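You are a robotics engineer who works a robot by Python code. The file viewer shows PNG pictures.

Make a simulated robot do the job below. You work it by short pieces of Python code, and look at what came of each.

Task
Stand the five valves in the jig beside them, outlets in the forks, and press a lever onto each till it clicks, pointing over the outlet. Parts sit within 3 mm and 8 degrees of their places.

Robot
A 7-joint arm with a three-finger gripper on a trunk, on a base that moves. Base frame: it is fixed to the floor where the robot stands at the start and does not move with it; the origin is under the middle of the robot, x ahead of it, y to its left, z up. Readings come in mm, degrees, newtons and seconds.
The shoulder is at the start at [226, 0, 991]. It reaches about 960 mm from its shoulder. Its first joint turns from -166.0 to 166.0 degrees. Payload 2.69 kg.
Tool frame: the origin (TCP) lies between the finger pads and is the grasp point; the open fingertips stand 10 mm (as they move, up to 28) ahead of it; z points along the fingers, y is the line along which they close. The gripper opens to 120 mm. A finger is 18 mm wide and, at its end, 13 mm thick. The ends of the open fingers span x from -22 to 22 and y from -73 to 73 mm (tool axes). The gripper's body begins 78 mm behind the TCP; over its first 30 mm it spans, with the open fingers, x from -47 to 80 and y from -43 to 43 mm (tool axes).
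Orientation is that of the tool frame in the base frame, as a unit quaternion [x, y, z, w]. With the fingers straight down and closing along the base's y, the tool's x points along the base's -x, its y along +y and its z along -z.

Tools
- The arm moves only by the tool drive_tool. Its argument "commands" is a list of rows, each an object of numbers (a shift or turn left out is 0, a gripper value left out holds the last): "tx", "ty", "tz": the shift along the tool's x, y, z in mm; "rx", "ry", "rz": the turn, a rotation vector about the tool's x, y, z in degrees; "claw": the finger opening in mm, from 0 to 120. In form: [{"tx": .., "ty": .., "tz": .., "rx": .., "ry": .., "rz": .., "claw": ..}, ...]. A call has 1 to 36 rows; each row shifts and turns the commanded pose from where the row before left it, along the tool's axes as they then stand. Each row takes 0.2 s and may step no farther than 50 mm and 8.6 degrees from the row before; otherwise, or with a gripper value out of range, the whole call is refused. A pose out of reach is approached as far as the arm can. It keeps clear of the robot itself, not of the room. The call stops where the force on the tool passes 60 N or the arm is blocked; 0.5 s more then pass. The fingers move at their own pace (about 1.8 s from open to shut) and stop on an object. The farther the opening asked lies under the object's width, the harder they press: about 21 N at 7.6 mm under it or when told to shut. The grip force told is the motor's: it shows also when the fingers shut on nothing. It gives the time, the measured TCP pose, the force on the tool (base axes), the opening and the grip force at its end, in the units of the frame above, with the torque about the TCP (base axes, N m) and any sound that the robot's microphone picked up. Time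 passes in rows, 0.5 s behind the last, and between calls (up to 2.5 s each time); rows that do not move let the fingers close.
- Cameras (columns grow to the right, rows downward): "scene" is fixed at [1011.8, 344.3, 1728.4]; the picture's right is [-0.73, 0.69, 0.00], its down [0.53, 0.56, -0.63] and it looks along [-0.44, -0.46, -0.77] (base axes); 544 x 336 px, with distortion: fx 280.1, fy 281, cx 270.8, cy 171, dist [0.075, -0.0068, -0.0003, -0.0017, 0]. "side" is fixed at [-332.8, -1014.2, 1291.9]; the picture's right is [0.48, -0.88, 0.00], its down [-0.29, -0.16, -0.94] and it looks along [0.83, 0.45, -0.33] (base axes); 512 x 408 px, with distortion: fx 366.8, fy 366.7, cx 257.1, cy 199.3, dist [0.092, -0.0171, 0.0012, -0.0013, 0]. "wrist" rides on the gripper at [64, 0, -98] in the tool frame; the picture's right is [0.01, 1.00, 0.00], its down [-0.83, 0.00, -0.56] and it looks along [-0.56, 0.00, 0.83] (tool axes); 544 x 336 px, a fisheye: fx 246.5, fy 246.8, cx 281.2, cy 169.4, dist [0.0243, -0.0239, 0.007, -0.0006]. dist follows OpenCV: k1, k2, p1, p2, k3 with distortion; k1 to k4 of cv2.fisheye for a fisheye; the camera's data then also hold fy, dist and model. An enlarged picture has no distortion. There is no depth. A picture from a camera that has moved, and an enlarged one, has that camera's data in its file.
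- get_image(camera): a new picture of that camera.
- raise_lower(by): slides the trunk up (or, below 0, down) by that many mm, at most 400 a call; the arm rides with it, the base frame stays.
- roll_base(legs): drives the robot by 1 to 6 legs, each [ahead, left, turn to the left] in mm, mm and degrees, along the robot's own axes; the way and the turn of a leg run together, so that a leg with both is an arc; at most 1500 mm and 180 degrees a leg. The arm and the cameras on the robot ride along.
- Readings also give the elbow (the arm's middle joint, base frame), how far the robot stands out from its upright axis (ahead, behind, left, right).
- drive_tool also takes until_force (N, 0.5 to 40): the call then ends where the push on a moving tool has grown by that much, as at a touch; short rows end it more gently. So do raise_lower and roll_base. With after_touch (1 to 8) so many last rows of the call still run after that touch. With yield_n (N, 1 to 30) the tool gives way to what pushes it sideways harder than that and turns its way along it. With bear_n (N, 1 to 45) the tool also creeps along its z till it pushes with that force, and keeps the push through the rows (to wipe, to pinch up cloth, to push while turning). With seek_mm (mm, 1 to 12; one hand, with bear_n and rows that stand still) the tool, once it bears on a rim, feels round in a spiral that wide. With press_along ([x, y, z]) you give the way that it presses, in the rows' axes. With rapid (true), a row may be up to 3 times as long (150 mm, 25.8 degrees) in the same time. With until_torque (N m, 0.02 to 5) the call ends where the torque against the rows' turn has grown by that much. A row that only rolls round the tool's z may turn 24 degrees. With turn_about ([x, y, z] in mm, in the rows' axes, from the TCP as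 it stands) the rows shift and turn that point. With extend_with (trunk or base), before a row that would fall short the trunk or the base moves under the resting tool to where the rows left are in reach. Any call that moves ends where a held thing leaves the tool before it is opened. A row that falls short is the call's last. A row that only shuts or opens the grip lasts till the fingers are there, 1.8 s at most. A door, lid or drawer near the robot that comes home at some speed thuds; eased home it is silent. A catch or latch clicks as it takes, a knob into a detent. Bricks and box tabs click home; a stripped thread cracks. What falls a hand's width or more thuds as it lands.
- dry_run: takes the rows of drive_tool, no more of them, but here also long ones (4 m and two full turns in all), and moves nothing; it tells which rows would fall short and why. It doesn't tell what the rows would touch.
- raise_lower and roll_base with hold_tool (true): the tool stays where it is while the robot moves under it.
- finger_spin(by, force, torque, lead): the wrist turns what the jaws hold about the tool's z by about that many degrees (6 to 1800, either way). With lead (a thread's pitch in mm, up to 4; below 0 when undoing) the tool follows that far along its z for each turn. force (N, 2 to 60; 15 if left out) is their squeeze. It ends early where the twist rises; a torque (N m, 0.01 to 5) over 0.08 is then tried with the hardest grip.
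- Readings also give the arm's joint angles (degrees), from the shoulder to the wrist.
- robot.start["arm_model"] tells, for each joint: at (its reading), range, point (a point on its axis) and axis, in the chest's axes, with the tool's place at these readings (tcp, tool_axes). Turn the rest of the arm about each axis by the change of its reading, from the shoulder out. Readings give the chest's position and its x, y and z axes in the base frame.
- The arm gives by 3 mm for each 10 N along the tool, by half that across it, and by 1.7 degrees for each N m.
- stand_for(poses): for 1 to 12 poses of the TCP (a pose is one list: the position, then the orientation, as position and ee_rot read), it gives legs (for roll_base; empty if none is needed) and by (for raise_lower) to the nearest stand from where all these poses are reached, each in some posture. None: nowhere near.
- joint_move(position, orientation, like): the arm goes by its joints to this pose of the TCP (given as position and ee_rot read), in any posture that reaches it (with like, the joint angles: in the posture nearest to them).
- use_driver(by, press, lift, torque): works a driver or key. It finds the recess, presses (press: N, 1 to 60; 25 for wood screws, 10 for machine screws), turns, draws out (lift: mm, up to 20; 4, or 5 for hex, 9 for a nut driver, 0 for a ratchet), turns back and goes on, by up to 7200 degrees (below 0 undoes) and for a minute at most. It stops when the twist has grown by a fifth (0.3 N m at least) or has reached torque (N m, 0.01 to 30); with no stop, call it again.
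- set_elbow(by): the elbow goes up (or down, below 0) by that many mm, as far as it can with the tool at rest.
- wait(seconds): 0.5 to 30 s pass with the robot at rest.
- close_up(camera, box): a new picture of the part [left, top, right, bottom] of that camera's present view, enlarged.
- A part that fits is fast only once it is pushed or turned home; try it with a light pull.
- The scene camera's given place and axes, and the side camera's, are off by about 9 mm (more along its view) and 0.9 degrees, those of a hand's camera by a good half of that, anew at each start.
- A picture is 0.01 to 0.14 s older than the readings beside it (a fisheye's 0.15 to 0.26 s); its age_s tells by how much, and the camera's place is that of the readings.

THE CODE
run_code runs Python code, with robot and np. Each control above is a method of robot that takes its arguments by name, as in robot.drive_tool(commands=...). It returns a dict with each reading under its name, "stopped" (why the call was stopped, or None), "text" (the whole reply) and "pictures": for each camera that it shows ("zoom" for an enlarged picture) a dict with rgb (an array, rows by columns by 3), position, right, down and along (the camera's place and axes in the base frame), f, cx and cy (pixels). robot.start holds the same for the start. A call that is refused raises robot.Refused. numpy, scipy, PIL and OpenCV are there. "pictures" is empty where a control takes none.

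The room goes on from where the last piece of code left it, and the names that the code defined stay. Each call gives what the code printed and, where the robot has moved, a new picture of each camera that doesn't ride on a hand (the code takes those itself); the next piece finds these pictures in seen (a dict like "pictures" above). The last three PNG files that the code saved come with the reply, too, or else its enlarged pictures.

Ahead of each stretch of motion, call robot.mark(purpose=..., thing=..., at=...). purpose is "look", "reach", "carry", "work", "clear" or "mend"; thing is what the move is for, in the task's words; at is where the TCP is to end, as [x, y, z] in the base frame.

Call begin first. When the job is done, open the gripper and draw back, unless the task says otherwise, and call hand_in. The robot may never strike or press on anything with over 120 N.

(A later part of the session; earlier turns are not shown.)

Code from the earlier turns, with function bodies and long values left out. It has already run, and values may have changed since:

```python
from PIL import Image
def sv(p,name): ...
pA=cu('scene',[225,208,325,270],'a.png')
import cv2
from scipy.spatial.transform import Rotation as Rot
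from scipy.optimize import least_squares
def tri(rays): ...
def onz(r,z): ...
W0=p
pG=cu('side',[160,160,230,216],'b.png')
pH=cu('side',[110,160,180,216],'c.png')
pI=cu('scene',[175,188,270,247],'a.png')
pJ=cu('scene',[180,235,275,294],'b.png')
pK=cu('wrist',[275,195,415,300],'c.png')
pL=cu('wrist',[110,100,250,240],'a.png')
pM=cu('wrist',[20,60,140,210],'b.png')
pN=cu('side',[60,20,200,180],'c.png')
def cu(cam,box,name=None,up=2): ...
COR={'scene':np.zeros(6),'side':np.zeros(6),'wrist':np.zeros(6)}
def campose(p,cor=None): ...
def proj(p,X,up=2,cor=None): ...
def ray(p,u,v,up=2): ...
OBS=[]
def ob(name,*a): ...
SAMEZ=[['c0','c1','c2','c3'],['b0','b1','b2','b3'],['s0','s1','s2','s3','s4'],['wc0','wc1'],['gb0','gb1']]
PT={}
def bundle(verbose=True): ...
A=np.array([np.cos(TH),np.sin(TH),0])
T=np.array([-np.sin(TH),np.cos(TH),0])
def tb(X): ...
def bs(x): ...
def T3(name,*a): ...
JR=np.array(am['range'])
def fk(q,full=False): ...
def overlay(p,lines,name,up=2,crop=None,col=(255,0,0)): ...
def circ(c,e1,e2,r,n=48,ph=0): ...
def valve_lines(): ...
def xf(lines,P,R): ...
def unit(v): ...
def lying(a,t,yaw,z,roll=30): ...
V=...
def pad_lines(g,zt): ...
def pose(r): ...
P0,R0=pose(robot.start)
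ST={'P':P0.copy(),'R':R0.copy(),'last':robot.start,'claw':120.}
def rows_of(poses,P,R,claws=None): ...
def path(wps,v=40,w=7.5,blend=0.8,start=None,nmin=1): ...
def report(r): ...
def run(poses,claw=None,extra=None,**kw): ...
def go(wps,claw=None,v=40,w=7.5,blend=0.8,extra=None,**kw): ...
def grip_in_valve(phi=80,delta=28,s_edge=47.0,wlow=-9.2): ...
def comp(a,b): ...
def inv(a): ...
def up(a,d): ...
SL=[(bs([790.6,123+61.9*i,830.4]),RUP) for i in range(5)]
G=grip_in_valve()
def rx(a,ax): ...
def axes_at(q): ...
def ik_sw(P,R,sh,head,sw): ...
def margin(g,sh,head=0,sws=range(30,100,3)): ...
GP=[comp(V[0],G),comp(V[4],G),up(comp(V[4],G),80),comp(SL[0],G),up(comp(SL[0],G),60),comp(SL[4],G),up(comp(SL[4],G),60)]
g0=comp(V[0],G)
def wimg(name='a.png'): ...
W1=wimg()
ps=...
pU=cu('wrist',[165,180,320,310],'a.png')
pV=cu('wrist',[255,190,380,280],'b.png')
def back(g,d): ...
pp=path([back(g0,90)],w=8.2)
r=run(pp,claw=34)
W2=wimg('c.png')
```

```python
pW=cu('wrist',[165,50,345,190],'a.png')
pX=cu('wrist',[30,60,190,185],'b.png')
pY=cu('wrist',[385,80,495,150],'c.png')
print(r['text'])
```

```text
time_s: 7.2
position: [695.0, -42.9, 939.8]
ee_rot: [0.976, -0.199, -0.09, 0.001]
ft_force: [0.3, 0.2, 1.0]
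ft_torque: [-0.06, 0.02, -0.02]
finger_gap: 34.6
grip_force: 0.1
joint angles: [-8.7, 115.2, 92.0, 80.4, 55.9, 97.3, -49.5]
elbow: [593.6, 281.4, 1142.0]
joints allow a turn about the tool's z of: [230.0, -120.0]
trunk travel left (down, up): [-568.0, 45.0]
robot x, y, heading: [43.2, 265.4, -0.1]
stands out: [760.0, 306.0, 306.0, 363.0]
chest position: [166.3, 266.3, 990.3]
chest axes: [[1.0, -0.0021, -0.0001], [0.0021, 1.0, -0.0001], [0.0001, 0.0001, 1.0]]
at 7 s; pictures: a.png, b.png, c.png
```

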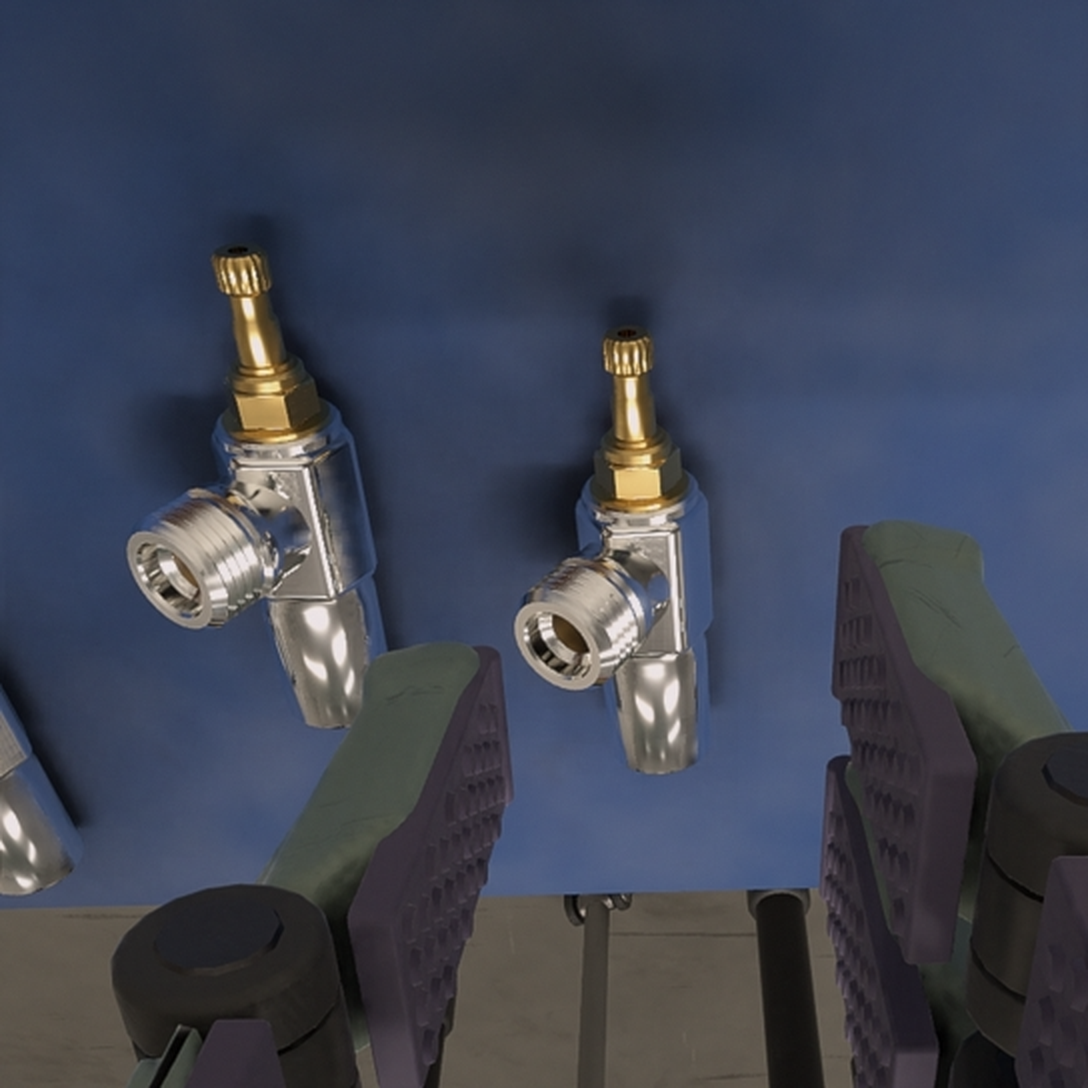

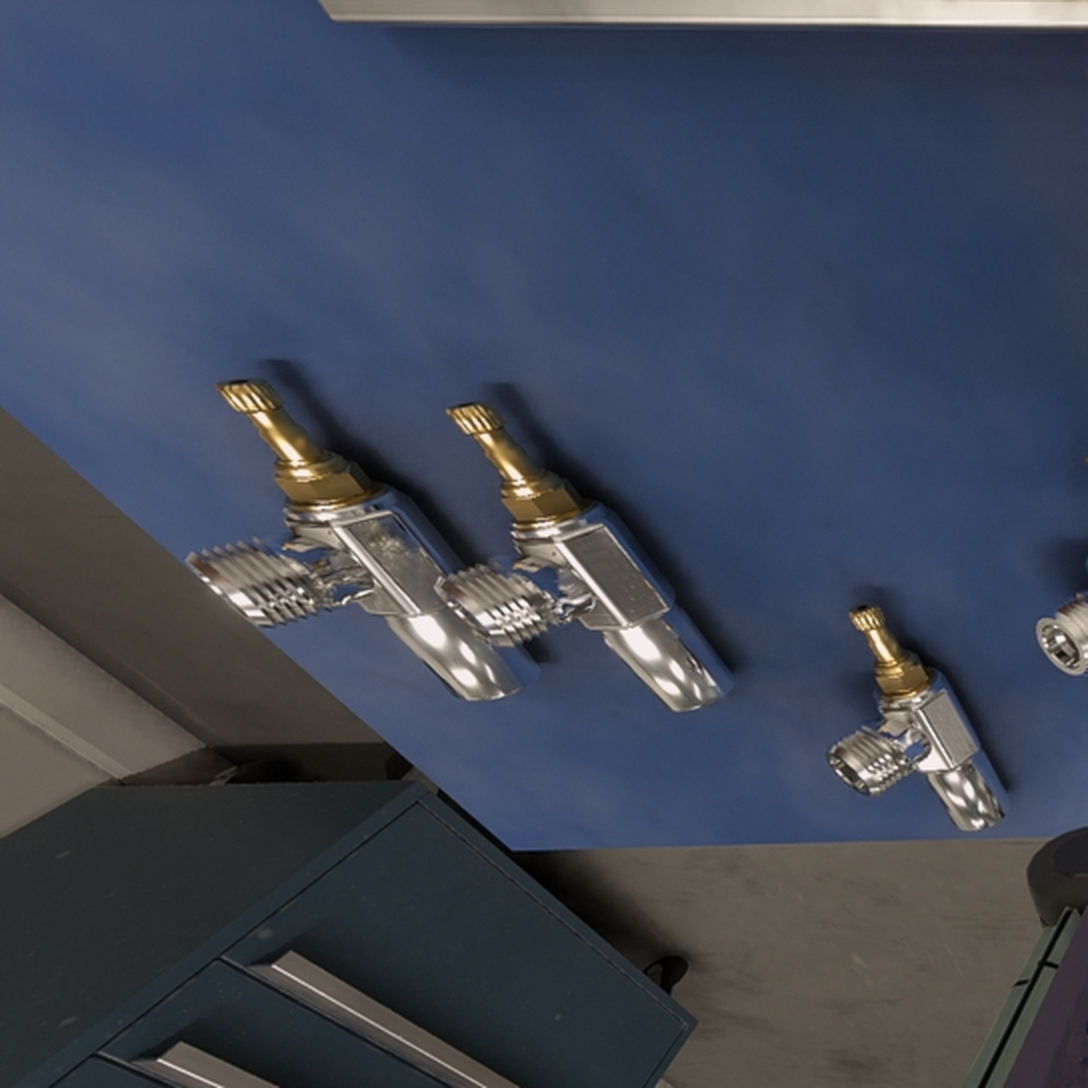

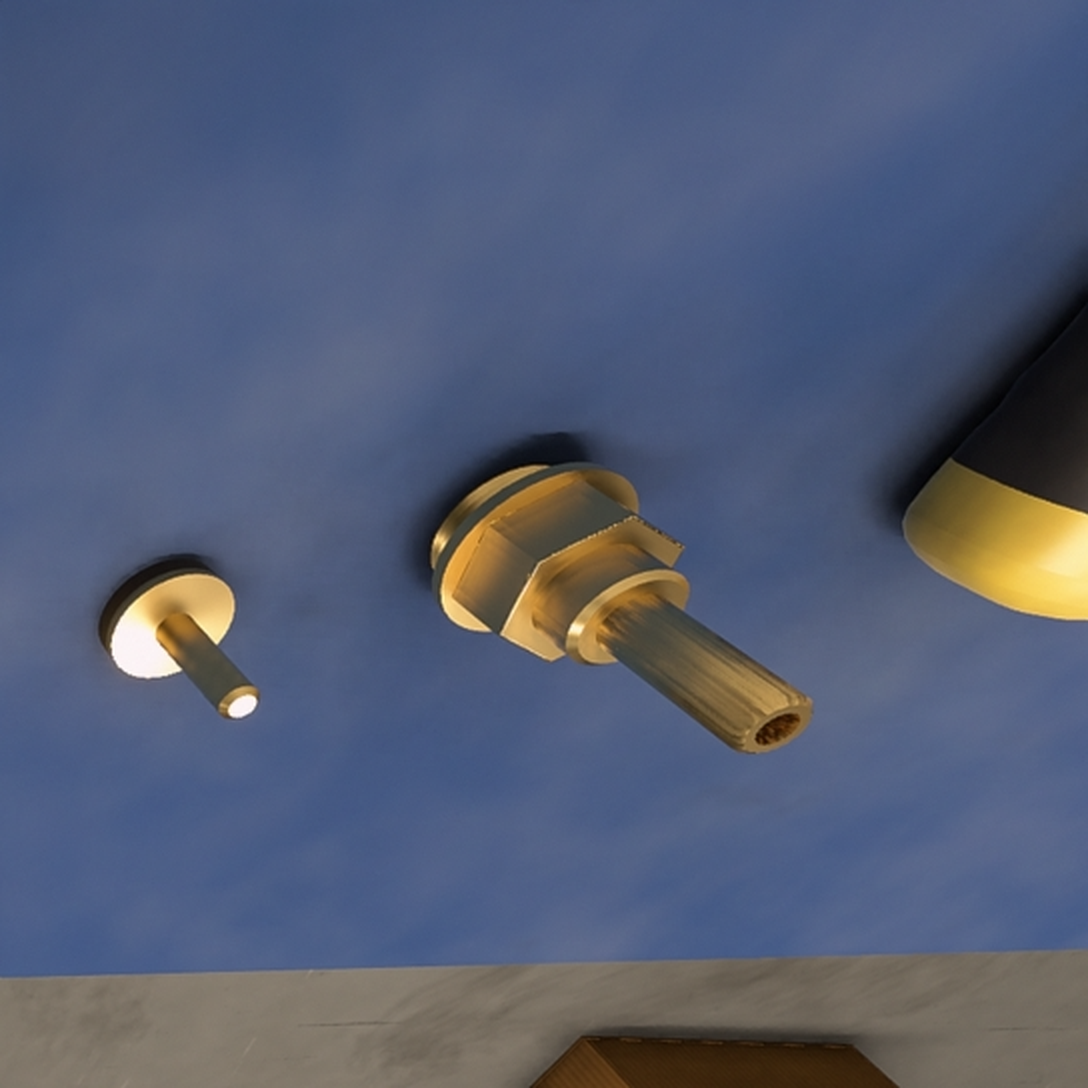

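```python
pZ=cu('side',[125,135,205,199],'a.png')
pAA=cu('scene',[215,185,305,241],'b.png')
pAB=cu('wrist',[205,100,345,240],'c.png')
```

```text
at 7 s; pictures: a.png, b.png, c.png
```

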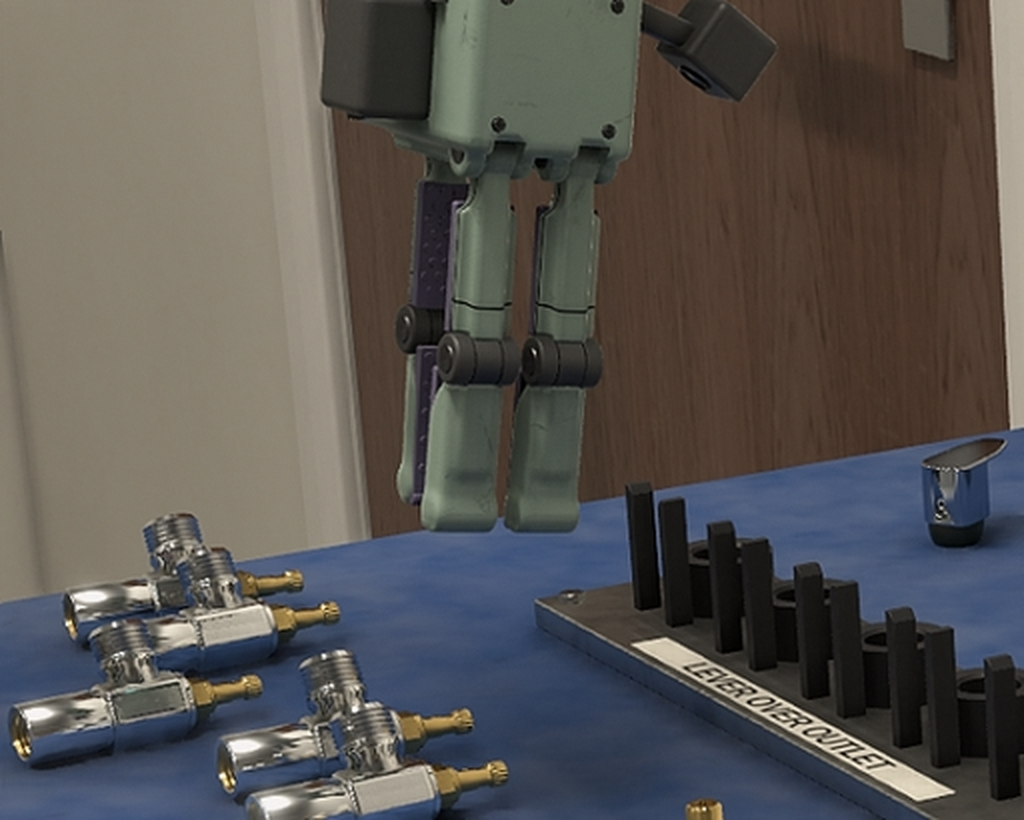

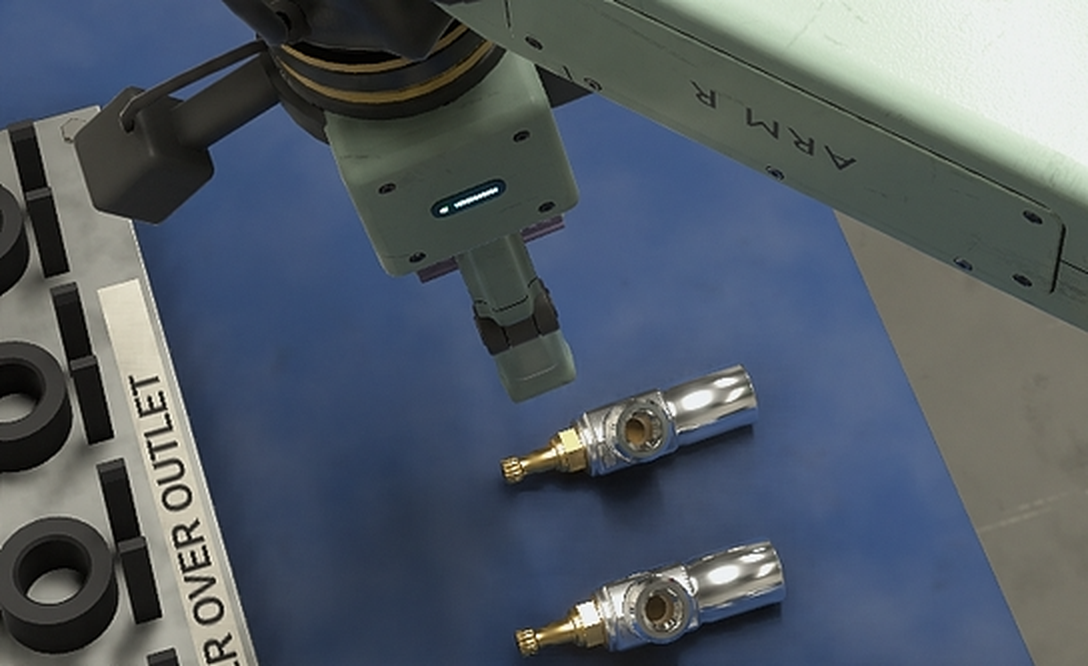

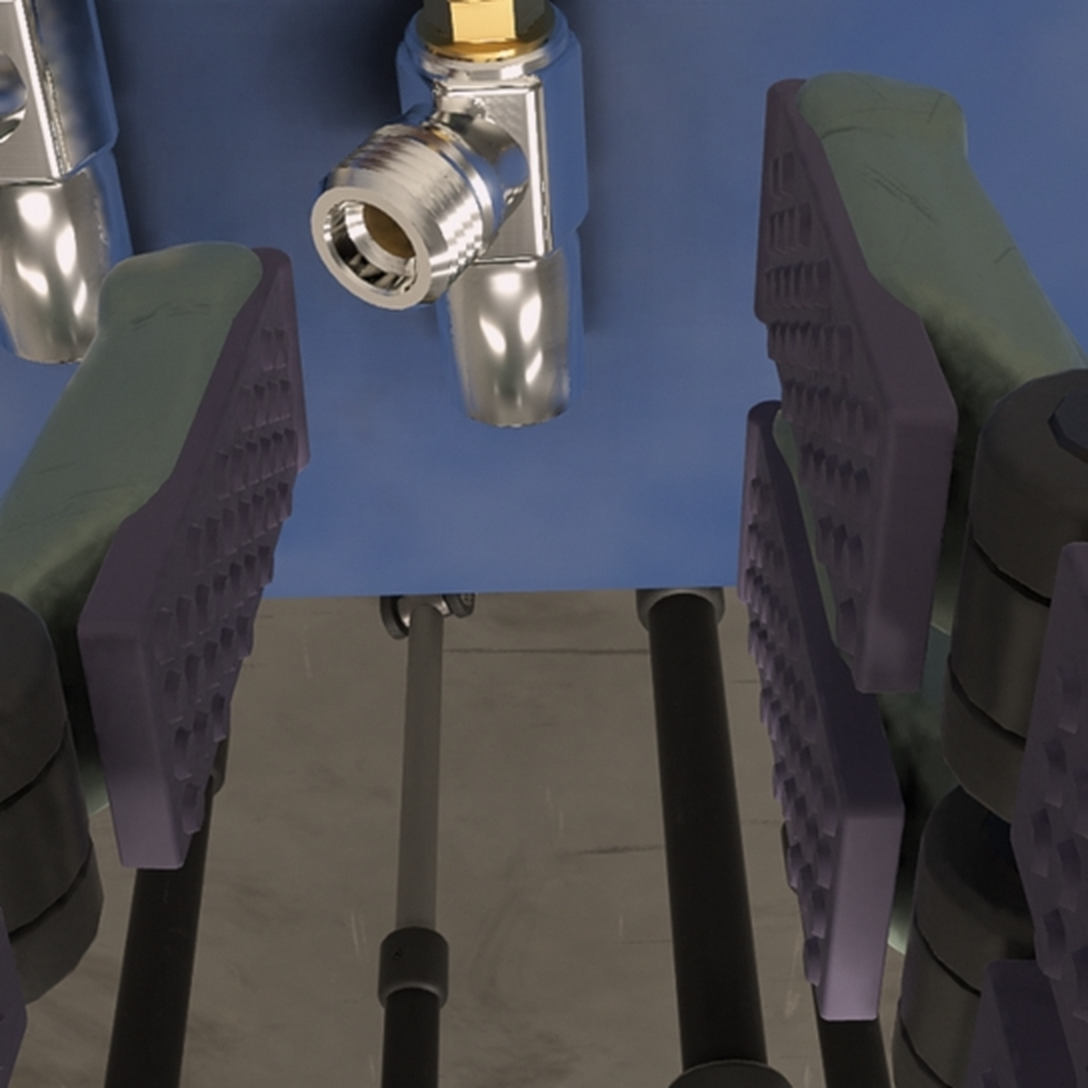

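```python
Rc=R0.T@campose(W0,{'wrist':np.zeros(6)})[1]; Pc=R0.T@(W0['position']-P0)
P2,R2=pose(ST['last']); print(Pc,R2.T@(W2['position']-P2), np.degrees(Rot.from_matrix(Rc.T@R2.T@campose(W2,{'wrist':np.zeros(6)})[1]).as_rotvec()))
Rc=Rot.from_matrix([Rc,R2.T@W2['_R']]).mean().as_matrix(); Pc=(Pc+R2.T@(W2['position']-P2))/2
def toolpose(p):
    campose(p); R=p['_R']@Rc.T; return np.array(p['position'])-R@Pc,R
for k,ps_ in enumerate([(pK,pL,pM,W0),(pU,pV,W1),(pW,pX,pY,pAB,W2)]):
    for p in ps_: p['view']=k
OBS[:]=[o for o in OBS if not(o[0] in('s0','s1','s2','s3','s4') and (o[1] is pH or o[1] is pK))]
ob('c0',(pU,231,408));ob('c1',(pU,189,534));ob('c3',(pU,1037,629),(pV,490,798));ob('b0',(pU,248,438));ob('b1',(pU,215,532));ob('b3',(pU,1008,642))
ob('spin',(pU,153,285),(pY,779,729));ob('jump',(pU,367,234),(pY,242,706));ob('dome',(pU,582,869))
ob('i0',(pH,511,582),(pV,213,288));ob('i1',(pH,474,515),(pV,393,386));ob('i2',(pH,238,477),(pV,697,366));ob('i3',(pV,793,551));ob('i4',(pH,296,340),(pV,938,611))
ob('s0',(pW,627,332));ob('s1',(pW,238,250));ob('s2',(pX,862,607));ob('s3',(pX,464,405));ob('s4',(pX,240,381))
ob('o0',(pA,469,143),(pH,632,443),(pW,557,645));ob('o1',(pA,489,305),(pH,590,384),(pW,169,579))
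ob('r0',(pI,419,181),(pG,741,470),(pK,208,609),(pU,308,561));ob('r1',(pI,457,340),(pU,465,602));ob('r2',(pI,501,510),(pU,614,638));ob('r3',(pJ,487,167),(pU,757,674));ob('r4',(pJ,536,367),(pU,890,707))
SAMEZ+= [['i0','i1','i2','i3','i4'],['r0','r1','r2','r3','r4']]
FOB=[(pAB,135,640,0,1,-1,0),(pAB,182,868,0,-1,-1,0),(pAB,888,425,13,1,1,0),(pAB,860,690,13,-1,1,0),(pAB,843,818,-13,1,1,0),(pAB,820,1019,-13,-1,1,0),
     (pAB,288,249,0,1,-1,1),(pAB,310,461,0,-1,-1,1),(pAB,766,78,13,1,1,1),(pAB,754,314,13,-1,1,1),(pAB,747,400,-13,1,1,1),(pAB,737,594,-13,-1,1,1)]
VO={}; FP=np.array([9.,17.3,17.3,-20,27.5])
def campose(p,cor=None,vo=None):
    c=(cor or COR)[p['cam']]
    if '_R' not in p:
        R=np.array([p['right'],p['down'],p['along']],float).T
        U,_,Vt=np.linalg.svd(R); p['_R']=U@Vt
    R=p['_R']; o=np.array(p['position'],float)
    if vo is not None and p.get('view') in vo:
        v=vo[p['view']]; o=o+v[:3]; R=Rot.from_rotvec(np.radians(v[3:])).as_matrix()@R
    return o+R@c[:3], R@Rot.from_rotvec(np.radians(c[3:])).as_matrix()
def bundle(show=()):
    global FP
    names=sorted({o[0] for o in OBS}); views=sorted({o[1]['view'] for o in OBS if 'view' in o[1]})
    for n in names:
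        if n not in PT:
            rs=[ray(p,u,v) for m,p,u,v in OBS if m==n]
            PT[n]=tri(rs)[0] if len(rs)>1 else onz(rs[0],830)
    cams=['scene','side','wrist']; n0=18+5+6*len(views)
    x0=np.concatenate([COR[c] for c in cams]+[FP]+[VO.get(v,np.zeros(6)) for v in views]+[PT[n] for n in names])
    idx={n:n0+3*i for i,n in enumerate(names)}
    def res(x):
        cor={c:x[6*i:6*i+6] for i,c in enumerate(cams)}; vo={v:x[23+6*i:29+6*i] for i,v in enumerate(views)}
        r=[]; cache={}
        for n,p,u,v in OBS:
            if id(p) not in cache: cache[id(p)]=campose(p,cor,vo)
            o,R=cache[id(p)]; Y=(x[idx[n]:idx[n]+3]-o)@R
            uv=(Y[:2]/Y[2]*p['f']+[p['cx'],p['cy']]+0.5)*2-0.5
            r+=list((uv-[u,v])/np.hypot(1.0,2*p['f']*0.15/Y[2]))
        fp=x[18:23]; o=Pc+Rc@cor['wrist'][:3]; R=Rc@Rot.from_rotvec(np.radians(cor['wrist'][3:])).as_matrix()
        for p,u,v,xc,sx,sy,tip in FOB:
            Y=(np.array([xc+sx*fp[0],sy*fp[1+tip],fp[3+tip]])-o)@R
            r+=list(((Y[:2]/Y[2]*p['f']+[p['cx'],p['cy']]+0.5)*2-0.5-[u,v])/5)
        r+=list((fp-[9,17.3,17.3,-20,27.5])/[.3,.7,.7,5,1])
        for c in cams:
            s=np.array([6,6,9,.6,.6,.6]) if c!='wrist' else np.array([3,3,4,.35,.35,.35])
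            r+=list(cor[c]/s)
        for v in views: r+=list(vo[v]/np.array([.6,.6,.4,.06,.06,.06]))
        for g in SAMEZ:
            z=np.array([x[idx[n]+2] for n in g if n in idx]); r+=list((z-z.mean())/0.15)
        return np.array(r)
    s=least_squares(res,x0,loss='soft_l1',x_scale='jac',max_nfev=30)
    for i,c in enumerate(cams): COR[c]=s.x[6*i:6*i+6]
    for i,v in enumerate(views): VO[v]=s.x[23+6*i:29+6*i]
    FP=s.x[18:23]
    for n in names: PT[n]=s.x[idx[n]:idx[n]+3]
    sd=np.sqrt(np.diag(np.linalg.pinv(s.jac.T@s.jac)))
    for i,c in enumerate(cams): print(c,COR[c],sd[6*i:6*i+6])
    print('FP',FP,sd[18:23]); print(VO)
    rr=res(s.x); r=rr[:2*len(OBS)].reshape(-1,2)
    print('rms',np.sqrt((r**2).mean()),[(OBS[i][0],OBS[i][1]['cam'],OBS[i][1].get('view'),r[i]) for i in range(len(OBS)) if np.abs(r[i]).max()>2.2]); print(rr[2*len(OBS):2*len(OBS)+24])
    for n in names:
        if n[0] in show: print(n,tb(PT[n]),sd[idx[n]:idx[n]+3])
bundle('cisor')
```

```text
[ 63.6    0.25 -97.7 ] [ 64.46  -2.05 -98.77] [-0.02 -0.14  0.1 ]
scene [ 6.46  5.26 -6.99  0.36  0.43 -0.36] [3.7  2.68 4.04 0.12 0.2  0.17]
side [ 4.8  -0.81 -2.77 -0.25 -0.02  0.07] [2.97 2.21 4.41 0.11 0.13 0.12]
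wrist [ 5.16 -1.97  0.17  0.09  0.2   0.36] [0.28 0.82 1.66 0.11 0.11 0.13]
FP [  8.73  19.12  17.3  -20.21  26.6 ] [0.21 0.25 0.24 1.45 1.4 ]
{0: array([-0.23,  0.42,  0.05,  0.07,  0.02,  0.15]), 1: array([ 0.21, -0.93,  0.04, -0.02, -0.02, -0.01]), 2: array([ 0.  ,  0.13, -0.09,  0.02, -0.02, -1.33])}
rms 0.7827783774959347 [('b1', 'side', None, array([ 2.62, -0.45])), ('o0', 'side', None, array([-6.43,  0.01])), ('r0', 'side', None, array([-0.71,  2.46]))]
[ 0.49 -1.84 -0.69  1.02 -0.31 -1.89 -0.68  1.23  0.2  -0.73  0.33  1.14  0.54  1.08  0.08 -0.94  0.18  1.29 -0.01 -1.07  0.26  1.46  0.15 -0.9 ]
c0 [739.28  85.28 826.22] [0.92 0.93 1.69]
c1 [818.86  85.07 826.39] [1.11 1.09 1.72]
c2 [817.41 426.47 826.3 ] [1.52 1.2  1.71]
c3 [738.23 426.19 826.3 ] [1.33 1.06 1.7 ]
cross [ 867.8  -323.75  838.66] [1.71 1.94 1.92]
cyl [ 724.43 -388.7   875.14] [1.53 1.75 1.73]
i0 [574.06 253.8  825.83] [0.88 0.75 1.56]
i1 [586.27 312.58 825.86] [1.01 0.82 1.56]
i2 [546.11 383.23 825.9 ] [1.14 0.94 1.56]
i3 [598.31 448.68 825.87] [1.4  1.07 1.57]
i4 [602.98 503.1  825.89] [1.5  1.21 1.57]
o0 [613.88 269.39 851.98] [0.79 0.7  1.57]
o1 [626.59 326.42 851.8 ] [0.89 0.79 1.58]
r0 [788.97 131.01 845.44] [1.04 1.   1.73]
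r1 [789.   193.91 845.44] [1.1  1.   1.74]
r2 [788.2  256.36 845.39] [1.17 1.03 1.74]
r3 [788.02 318.29 845.43] [1.26 1.05 1.74]
r4 [787.98 380.17 845.38] [1.36 1.07 1.74]
s0 [653.51 256.8  827.87] [0.82 0.71 1.6 ]
s1 [665.74 311.89 827.89] [0.92 0.78 1.6 ]
s2 [625.37 387.57 827.84] [1.02 0.95 1.6 ]
s3 [677.25 452.15 827.91] [1.24 1.1  1.59]
s4 [682.07 496.12 827.78] [1.36 1.25 1.6 ]
sdtip [826.43 -48.11 822.77] [1.2  1.24 1.8 ]
spin [627.92  56.44 877.5 ] [0.68 0.75 1.54]
at 7 s; pictures: none, as the robot has not moved
```

```python
for p in (W0,pK,pL,pM,W1,pU,pV,W2,pW,pX,pY,pAB):
    P,R=toolpose(p); print(p['position'],tb(P),np.degrees(Rot.from_matrix(R@R2.T).as_rotvec()),p['f'],p['cx'],p['cy'],p['age_s'])
r=robot.get_image(camera='wrist'); print(r.keys(), r['text'])
print(tb(ST['P']))
```

```text
[ 249.7 -280.3 1194.1] [ 401.49 -123.9  1095.85] [ -14.44   -0.1  -156.53] 246.5 281.2 169.4 0.21
[ 249.7 -280.3 1194.1] [ 401.49 -123.9  1095.85] [ -14.44   -0.1  -156.53] 778.7 21.5 -23.3 0.21
[ 249.7 -280.3 1194.1] [ 401.49 -123.9  1095.85] [ -14.44   -0.1  -156.53] 748.3 639.0 269.5 0.21
[ 249.7 -280.3 1194.1] [ 401.49 -123.9  1095.85] [ -14.44   -0.1  -156.53] 224.6 481.5 481.5 0.21
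[ 288.6  -12.3 1195. ] [ 325.44  135.84 1096.65] [ -14.58   -0.11 -156.59] 246.5 281.2 169.4 0.203
[ 288.6  -12.3 1195. ] [ 325.44  135.84 1096.65] [ -14.58   -0.11 -156.59] 722.3 415.5 5.2 0.203
[ 288.6  -12.3 1195. ] [ 325.44  135.84 1096.65] [ -14.58   -0.11 -156.59] 957.4 109.0 -11.5 0.203
[ 771.5  -69.4 1025.6] [650.46 251.06 940.22] [ 0.02  0.   -0.08] 246.5 281.2 169.4 0.206
[ 771.5  -69.4 1025.6] [650.46 251.06 940.22] [ 0.02  0.   -0.08] 647.3 358.4 426.8 0.206
[ 771.5  -69.4 1025.6] [650.46 251.06 940.22] [ 0.02  0.   -0.08] 378.1 690.3 403.2 0.206
[ 771.5  -69.4 1025.6] [650.46 251.06 940.22] [ 0.02  0.   -0.08] 681.3 -305.0 477.6 0.206
[ 771.5  -69.4 1025.6] [650.46 251.06 940.22] [ 0.02  0.   -0.08] 905.5 297.0 269.2 0.206
dict_keys(['stopped', 'text', 'taken', 'pictures']) taken
[652.78 251.4  940.77]
at 7 s; pictures: none, as the robot has not moved
```

```python
OBS[:]=[o for o in OBS if not(o[0]=='o0' and o[1] is pH)]
VS={}
def bundle(show=(),quiet=False):
    global FP
    names=sorted({o[0] for o in OBS}); views=sorted({o[1]['view'] for o in OBS if 'view' in o[1]})
    for n in names:
        if n not in PT:
            rs=[ray(p,u,v) for m,p,u,v in OBS if m==n]
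            PT[n]=tri(rs)[0] if len(rs)>1 else onz(rs[0],830)
    cams=['scene','side','wrist']; n0=18+5+6*len(views)
    x0=np.concatenate([COR[c] for c in cams]+[FP]+[VO.get(v,np.zeros(6)) for v in views]+[PT[n] for n in names])
    idx={n:n0+3*i for i,n in enumerate(names)}
    def res(x):
        cor={c:x[6*i:6*i+6] for i,c in enumerate(cams)}; vo={v:x[23+6*i:29+6*i] for i,v in enumerate(views)}
        r=[]; cache={}
        for n,p,u,v in OBS:
            if id(p) not in cache: cache[id(p)]=campose(p,cor,vo)
            o,R=cache[id(p)]; Y=(x[idx[n]:idx[n]+3]-o)@R
            uv=(Y[:2]/Y[2]*p['f']+[p['cx'],p['cy']]+0.5)*2-0.5
            r+=list((uv-[u,v])/np.hypot(1.0,2*p['f']*0.15/Y[2]))
        fp=x[18:23]; o=Pc+Rc@cor['wrist'][:3]; R=Rc@Rot.from_rotvec(np.radians(cor['wrist'][3:])).as_matrix()
        for p,u,v,xc,sx,sy,tip in FOB:
            Y=(np.array([xc+sx*fp[0],sy*fp[1+tip],fp[3+tip]])-o)@R
            r+=list(((Y[:2]/Y[2]*p['f']+[p['cx'],p['cy']]+0.5)*2-0.5-[u,v])/6)
        r+=list((fp-[9,18.5,17.3,-20,27.5])/[.3,1,.7,5,1])
        for c in cams:
            s=np.array([6,6,9,.6,.6,.6]) if c!='wrist' else np.array([3,3,4,.35,.35,.35])
            r+=list(cor[c]/s)
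        for v in views: r+=list(vo[v]/np.array(VS.get(v,[.7,.7,.5,.07,.07,.07])))
        for g in SAMEZ:
            z=np.array([x[idx[n]+2] for n in g if n in idx]); r+=list((z-z.mean())/0.15)
        return np.array(r)
    s=least_squares(res,x0,method='lm')
    for i,c in enumerate(cams): COR[c]=s.x[6*i:6*i+6]
    for i,v in enumerate(views): VO[v]=s.x[23+6*i:29+6*i]
    FP=s.x[18:23]
    for n in names: PT[n]=s.x[idx[n]:idx[n]+3]
    sd=np.sqrt(np.diag(np.linalg.pinv(s.jac.T@s.jac)))
    print('chi2',2*s.cost)
    for i,c in enumerate(cams): print(c,COR[c],sd[6*i:6*i+6])
    print('FP',FP,sd[18:23]); print(VO)
    rr=res(s.x); r=rr[:2*len(OBS)].reshape(-1,2)
    print('rms',np.sqrt((r**2).mean()),[(OBS[i][0],OBS[i][1]['cam'],OBS[i][1].get('view'),r[i]) for i in range(len(OBS)) if np.abs(r[i]).max()>2.2]); print(rr[2*len(OBS):2*len(OBS)+24])
    print({n:tb(PT[n]) for n in names if n[0] in show})
for VS in ({},{0:[10,10,.5,.07,.07,1]},{0:[2,2,2,1,1,1],1:[2,2,2,1,1,1],2:[2,2,2,1,1,1]}):
    print('-----',VS); bundle('cis')
```

```text
----- {}
chi2 287.54987404708044
scene [11.19  4.62 -0.83  0.33  0.15 -0.19] [2.83 2.13 3.06 0.1  0.15 0.14]
side [ 6.41  0.68 -3.09 -0.28 -0.04  0.16] [2.45 1.85 3.51 0.09 0.11 0.1 ]
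wrist [ 5.76 -1.99  1.02  0.25 -0.11  0.62] [0.22 0.59 1.26 0.1  0.08 0.1 ]
FP [  8.67  19.08  17.27 -19.65  27.35] [0.14 0.21 0.23 1.02 0.94]
{0: array([-0.16,  0.09,  0.17,  0.11,  0.  ,  0.38]), 1: array([ 0.55, -0.48,  0.26, -0.04, -0.02,  0.13]), 2: array([-0.34,  0.34, -0.41, -0.03, -0.04, -0.56])}
rms 0.8493995119057789 [('c3', 'wrist', 0, array([ 2.91, -1.03])), ('s0', 'scene', None, array([-0.82,  2.38])), ('s4', 'scene', None, array([ 2.39, -2.16]))]
[ 0.16 -1.07 -0.51  1.2  -0.73 -1.88 -0.6   0.76  0.29 -0.47  0.72  1.12  0.58  1.16  0.4  -0.69 -0.04  0.84  0.1  -1.25  0.43  1.14  0.58 -0.91]
{'c0': array([739.02,  83.19, 824.97]), 'c1': array([818.42,  82.7 , 825.16]), 'c2': array([816.54, 423.52, 825.07]), 'c3': array([737.91, 423.16, 825.09]), 'cross': array([ 867.33, -326.11,  837.25]), 'cyl': array([ 724.28, -390.59,  873.62]), 'i0': array([574.21, 252.28, 824.73]), 'i1': array([586.4 , 310.85, 824.79]), 'i2': array([546.34, 381.45, 824.86]), 'i3': array([598.55, 446.25, 824.82]), 'i4': array([603.03, 500.3 , 824.89]), 's0': array([653.77, 255.58, 828.15]), 's1': array([665.66, 310.4 , 828.18]), 's2': array([625.25, 385.36, 828.07]), 's3': array([676.43, 449.69, 828.16]), 's4': array([680.97, 493.43, 828.  ]), 'sdtip': array([826.04, -50.13, 821.47]), 'spin': array([628.45,  54.95, 876.02])}
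----- {0: [10, 10, 0.5, 0.07, 0.07, 1]}
chi2 227.46308549486386
scene [12.8   5.8   0.12  0.4   0.04 -0.27] [2.87 2.14 3.34 0.1  0.16 0.15]
side [ 9.38  0.24 -0.44 -0.25 -0.17  0.03] [3.16 1.92 4.19 0.09 0.13 0.11]
wrist [ 6.   -2.12  1.01  0.19 -0.22  0.73] [0.24 0.59 1.34 0.1  0.09 0.12]
FP [  8.67  19.09  17.26 -19.62  27.32] [0.14 0.22 0.23 1.03 0.94]
{0: array([ 0.25, -2.21, -0.01,  0.15, -0.01,  0.79]), 1: array([ 0.41, -0.22,  0.44, -0.08,  0.  ,  0.31]), 2: array([-0.39,  0.18, -0.4 , -0.01, -0.04, -0.38])}
rms 0.7825087258293647 [('jump', 'wrist', 1, array([-2.67,  0.87]))]
[ 0.02 -0.91 -0.49  1.31 -0.93 -1.93 -0.65  0.72  0.31 -0.55  0.86  1.02  0.54  1.27  0.47 -0.59 -0.15  0.76  0.09 -1.29  0.47  1.07  0.71 -0.96]
{'c0': array([739.31,  83.44, 825.52]), 'c1': array([818.64,  83.17, 825.75]), 'c2': array([815.97, 423.73, 825.64]), 'c3': array([737.33, 423.28, 825.64]), 'cross': array([ 868.45, -325.09,  838.29]), 'cyl': array([ 725.73, -389.89,  874.51]), 'i0': array([574.5 , 252.63, 824.69]), 'i1': array([586.57, 311.24, 824.75]), 'i2': array([546.35, 381.79, 824.8 ]), 'i3': array([598.54, 446.68, 824.77]), 'i4': array([602.76, 500.65, 824.85]), 's0': array([653.73, 255.26, 828.22]), 's1': array([665.57, 310.08, 828.24]), 's2': array([625.07, 385.03, 828.15]), 's3': array([676.19, 449.42, 828.24]), 's4': array([680.7 , 493.17, 828.08]), 'sdtip': array([826.58, -49.53, 822.23]), 'spin': array([628.81,  54.99, 876.29])}
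----- {0: [2, 2, 2, 1, 1, 1], 1: [2, 2, 2, 1, 1, 1], 2: [2, 2, 2, 1, 1, 1]}
chi2 101.88303941234349
scene [ 3.2   6.44 -7.73  0.39  0.66 -0.37] [3.49 2.8  4.36 0.12 0.18 0.19]
side [ 1.51 -0.58 -2.22 -0.29  0.07  0.18] [3.74 2.48 4.92 0.11 0.17 0.13]
wrist [ 5.14 -2.76  0.49 -0.1   0.22  0.35] [0.46 0.86 1.49 0.27 0.22 0.2 ]
FP [  8.74  19.18  17.33 -19.51  27.3 ] [0.14 0.23 0.25 1.1  0.95]
{0: array([-0.12,  1.18,  0.64,  0.17,  0.3 ,  0.06]), 1: array([ 0.54, -1.83, -0.66,  0.13,  0.13,  0.02]), 2: array([-0.71,  0.01,  0.08,  0.11, -0.16, -1.55])}
rms 0.5881475669964958 []
[ 0.4  -1.34 -0.57  0.86 -0.19 -1.17 -0.54  1.24  0.19 -0.59  0.27  0.81  0.42  0.82  0.05 -0.9   0.17  1.09 -0.01 -0.92  0.2   1.08  0.1  -0.94]
{'c0': array([738.26,  85.72, 825.33]), 'c1': array([817.85,  85.46, 825.47]), 'c2': array([817.24, 426.9 , 825.41]), 'c3': array([738.08, 426.76, 825.44]), 'cross': array([ 865.8 , -323.45,  837.59]), 'cyl': array([ 722.39, -388.16,  874.36]), 'i0': array([573.33, 253.84, 825.46]), 'i1': array([585.65, 312.58, 825.49]), 'i2': array([545.67, 383.27, 825.54]), 'i3': array([597.92, 448.79, 825.5 ]), 'i4': array([602.79, 503.33, 825.5 ]), 's0': array([652.82, 257.15, 827.29]), 's1': array([665.22, 312.32, 827.29]), 's2': array([624.97, 388.33, 827.27]), 's3': array([677.16, 452.92, 827.35]), 's4': array([682.14, 497.05, 827.23]), 'sdtip': array([825.08, -47.86, 821.7 ]), 'spin': array([626.86,  56.97, 876.83])}
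at 7 s; pictures: none, as the robot has not moved
```

```python
P2,R2=toolpose(W2)
def onplane(r,P,n):
    o,d=r; return o+d*((P-o)@n)/(d@n)
for u,v in [(521,135),(387,188),(547,207),(417,258)]:
    print('scene',R2.T@(onplane(ray(pAA,u,v),P2-40*R2[:,1],R2[:,1])-P2))
for u,v in [(498,124),(609,131),(617,6)]:
    print('side',R2.T@(onplane(ray(pZ,u,v),P2+40*R2[:,1],R2[:,1])-P2))
for u,v in [(471,410),(527,405),(480,492),(538,484)]:
    print('side0',R0.T@(onplane(ray(pN,u,v),P0-40*R0[:,1],R0[:,1])-P0))
def cross3(X,s=3): return [np.array([X-s*e,X+s*e]) for e in (A,T)]
# fisheye against zoom
L=[]
for n,p,u,v in OBS:
    if p.get('view')==2:
        o,d=ray(p,u,v); L+=cross3(o+d*250)
overlay(W2,L,'a.png',3)
pAC=cu('wrist',[60,0,130,30],'b.png'); pAD=cu('wrist',[430,0,480,25],'c.png')
```

```text
scene [ -16.88  -40.   -118.07]
scene [  17.8   -40.   -118.41]
scene [-16.84 -40.   -80.64]
scene [ 18.03 -40.   -81.33]
side [-16.61  40.   -90.93]
side [ 18.01  40.   -90.81]
side [  17.9   40.  -126.9]
side0 [  16.22  -40.   -127.05]
side0 [ -17.05  -40.   -126.93]
side0 [ 16.62 -40.   -90.92]
side0 [-18.54 -40.   -90.87]
at 7 s; pictures: a.png, b.png, c.png
```

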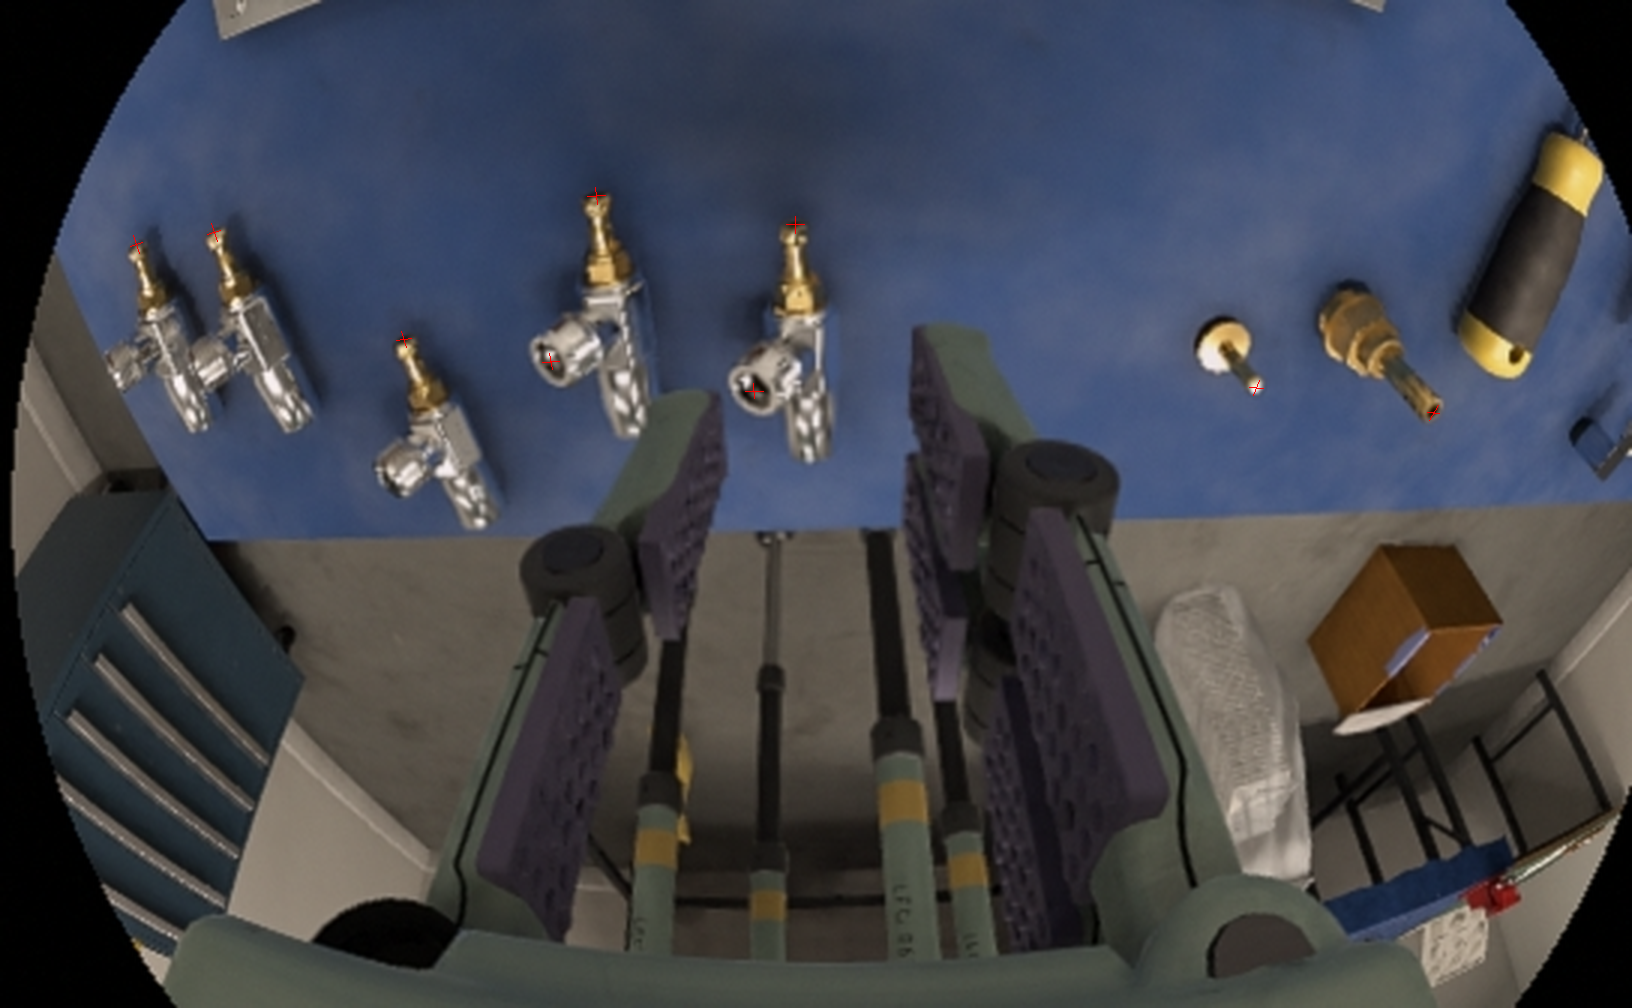

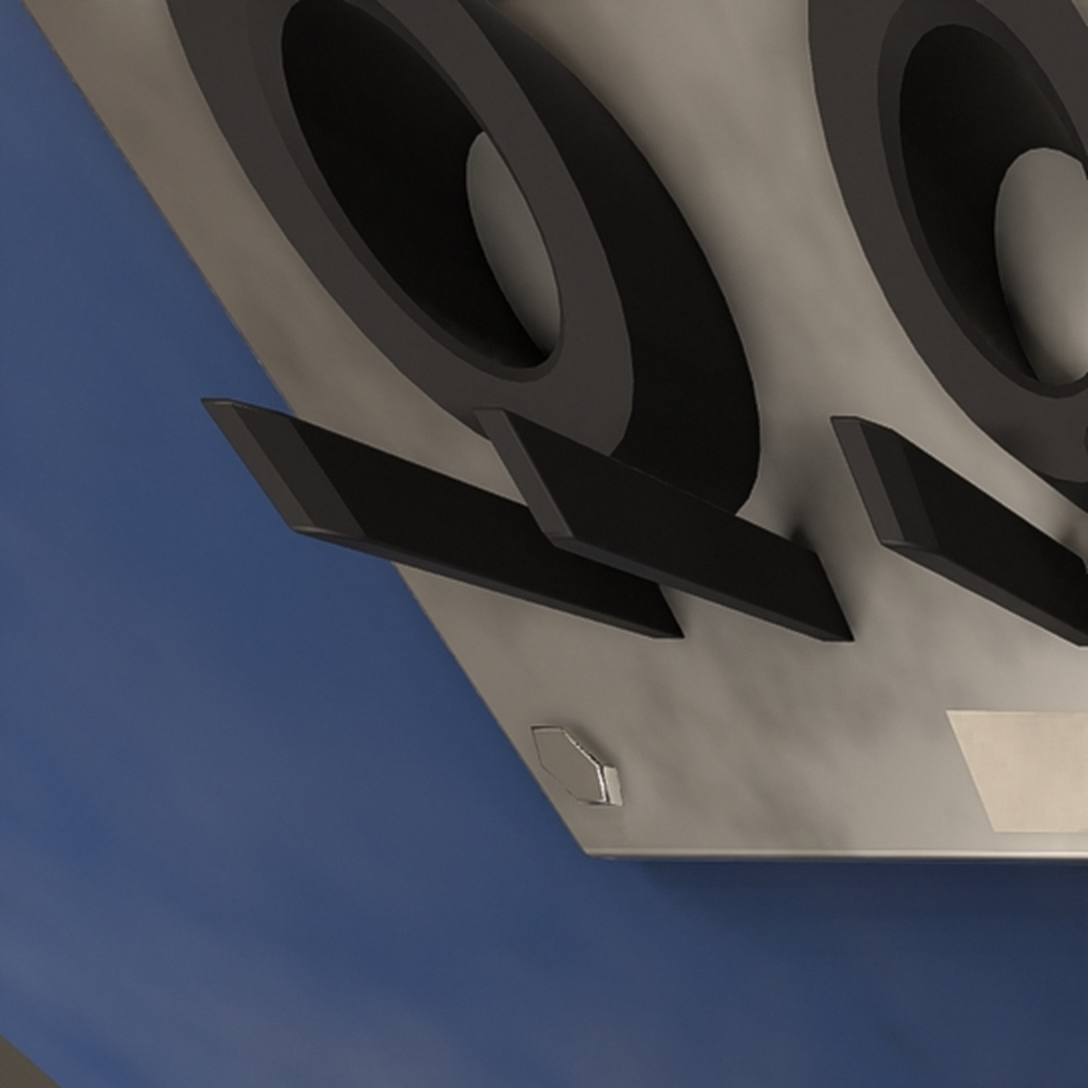

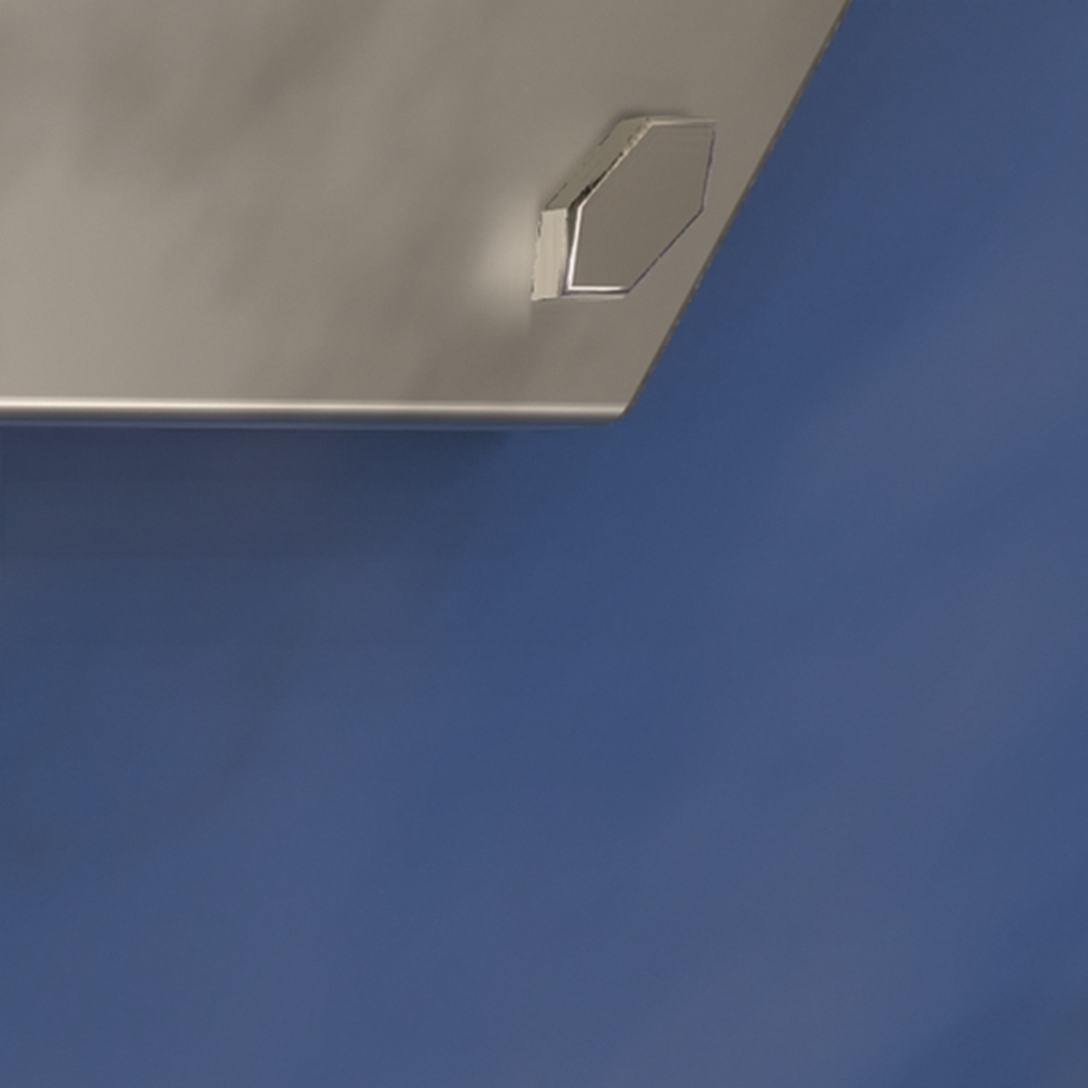

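```python
r=robot.wait(seconds=0.5); report(r)
W3=wimg(None); print(W3['position'],W2['position'],W3['right'].tolist(),W2['right'].tolist())
pAE=cu('wrist',[60,0,130,30],'a.png'); pAF=cu('wrist',[430,0,480,25],'b.png')
def shift(p,q):
    return cv2.phaseCorrelate(np.float32(p['rgb'].mean(2)),np.float32(q['rgb'].mean(2)),cv2.createHanningWindow(p['rgb'].shape[1::-1],cv2.CV_32F))
print(shift(pAC,pAE),shift(pAD,pAF))
```

```text
t 7.7 stop None | tcp [649.86 249.57 940.  ] err [-2.92 -1.83 -0.77] rot err [-0.04  0.01  0.17] F [ 0.64 -0.92  0.6 ] Tq [0.01 0.02 0.03] gap 34.6 grip 0.1
   q [-8.8, 115.2, 92.0, 80.5, 56.0, 97.3, -49.5] elbow [ 423.02  502.59 1142.  ] chest [166.2, 266.2, 990.3] {'mean force': [-0.21, -0.28, -0.19]}
[ 770.   -69.5 1025.5] [ 771.5  -69.4 1025.6] [-0.3839, -0.9228, 0.0342] [-0.3836, -0.9228, 0.0363]
((13.12136467367452, -6.810833875179924), 0.5665591311307601) ((-3.924200180450555, 69.06495242363141), 0.5248872770203484)
at 8 s; pictures: scene, side, a.png, b.png
```

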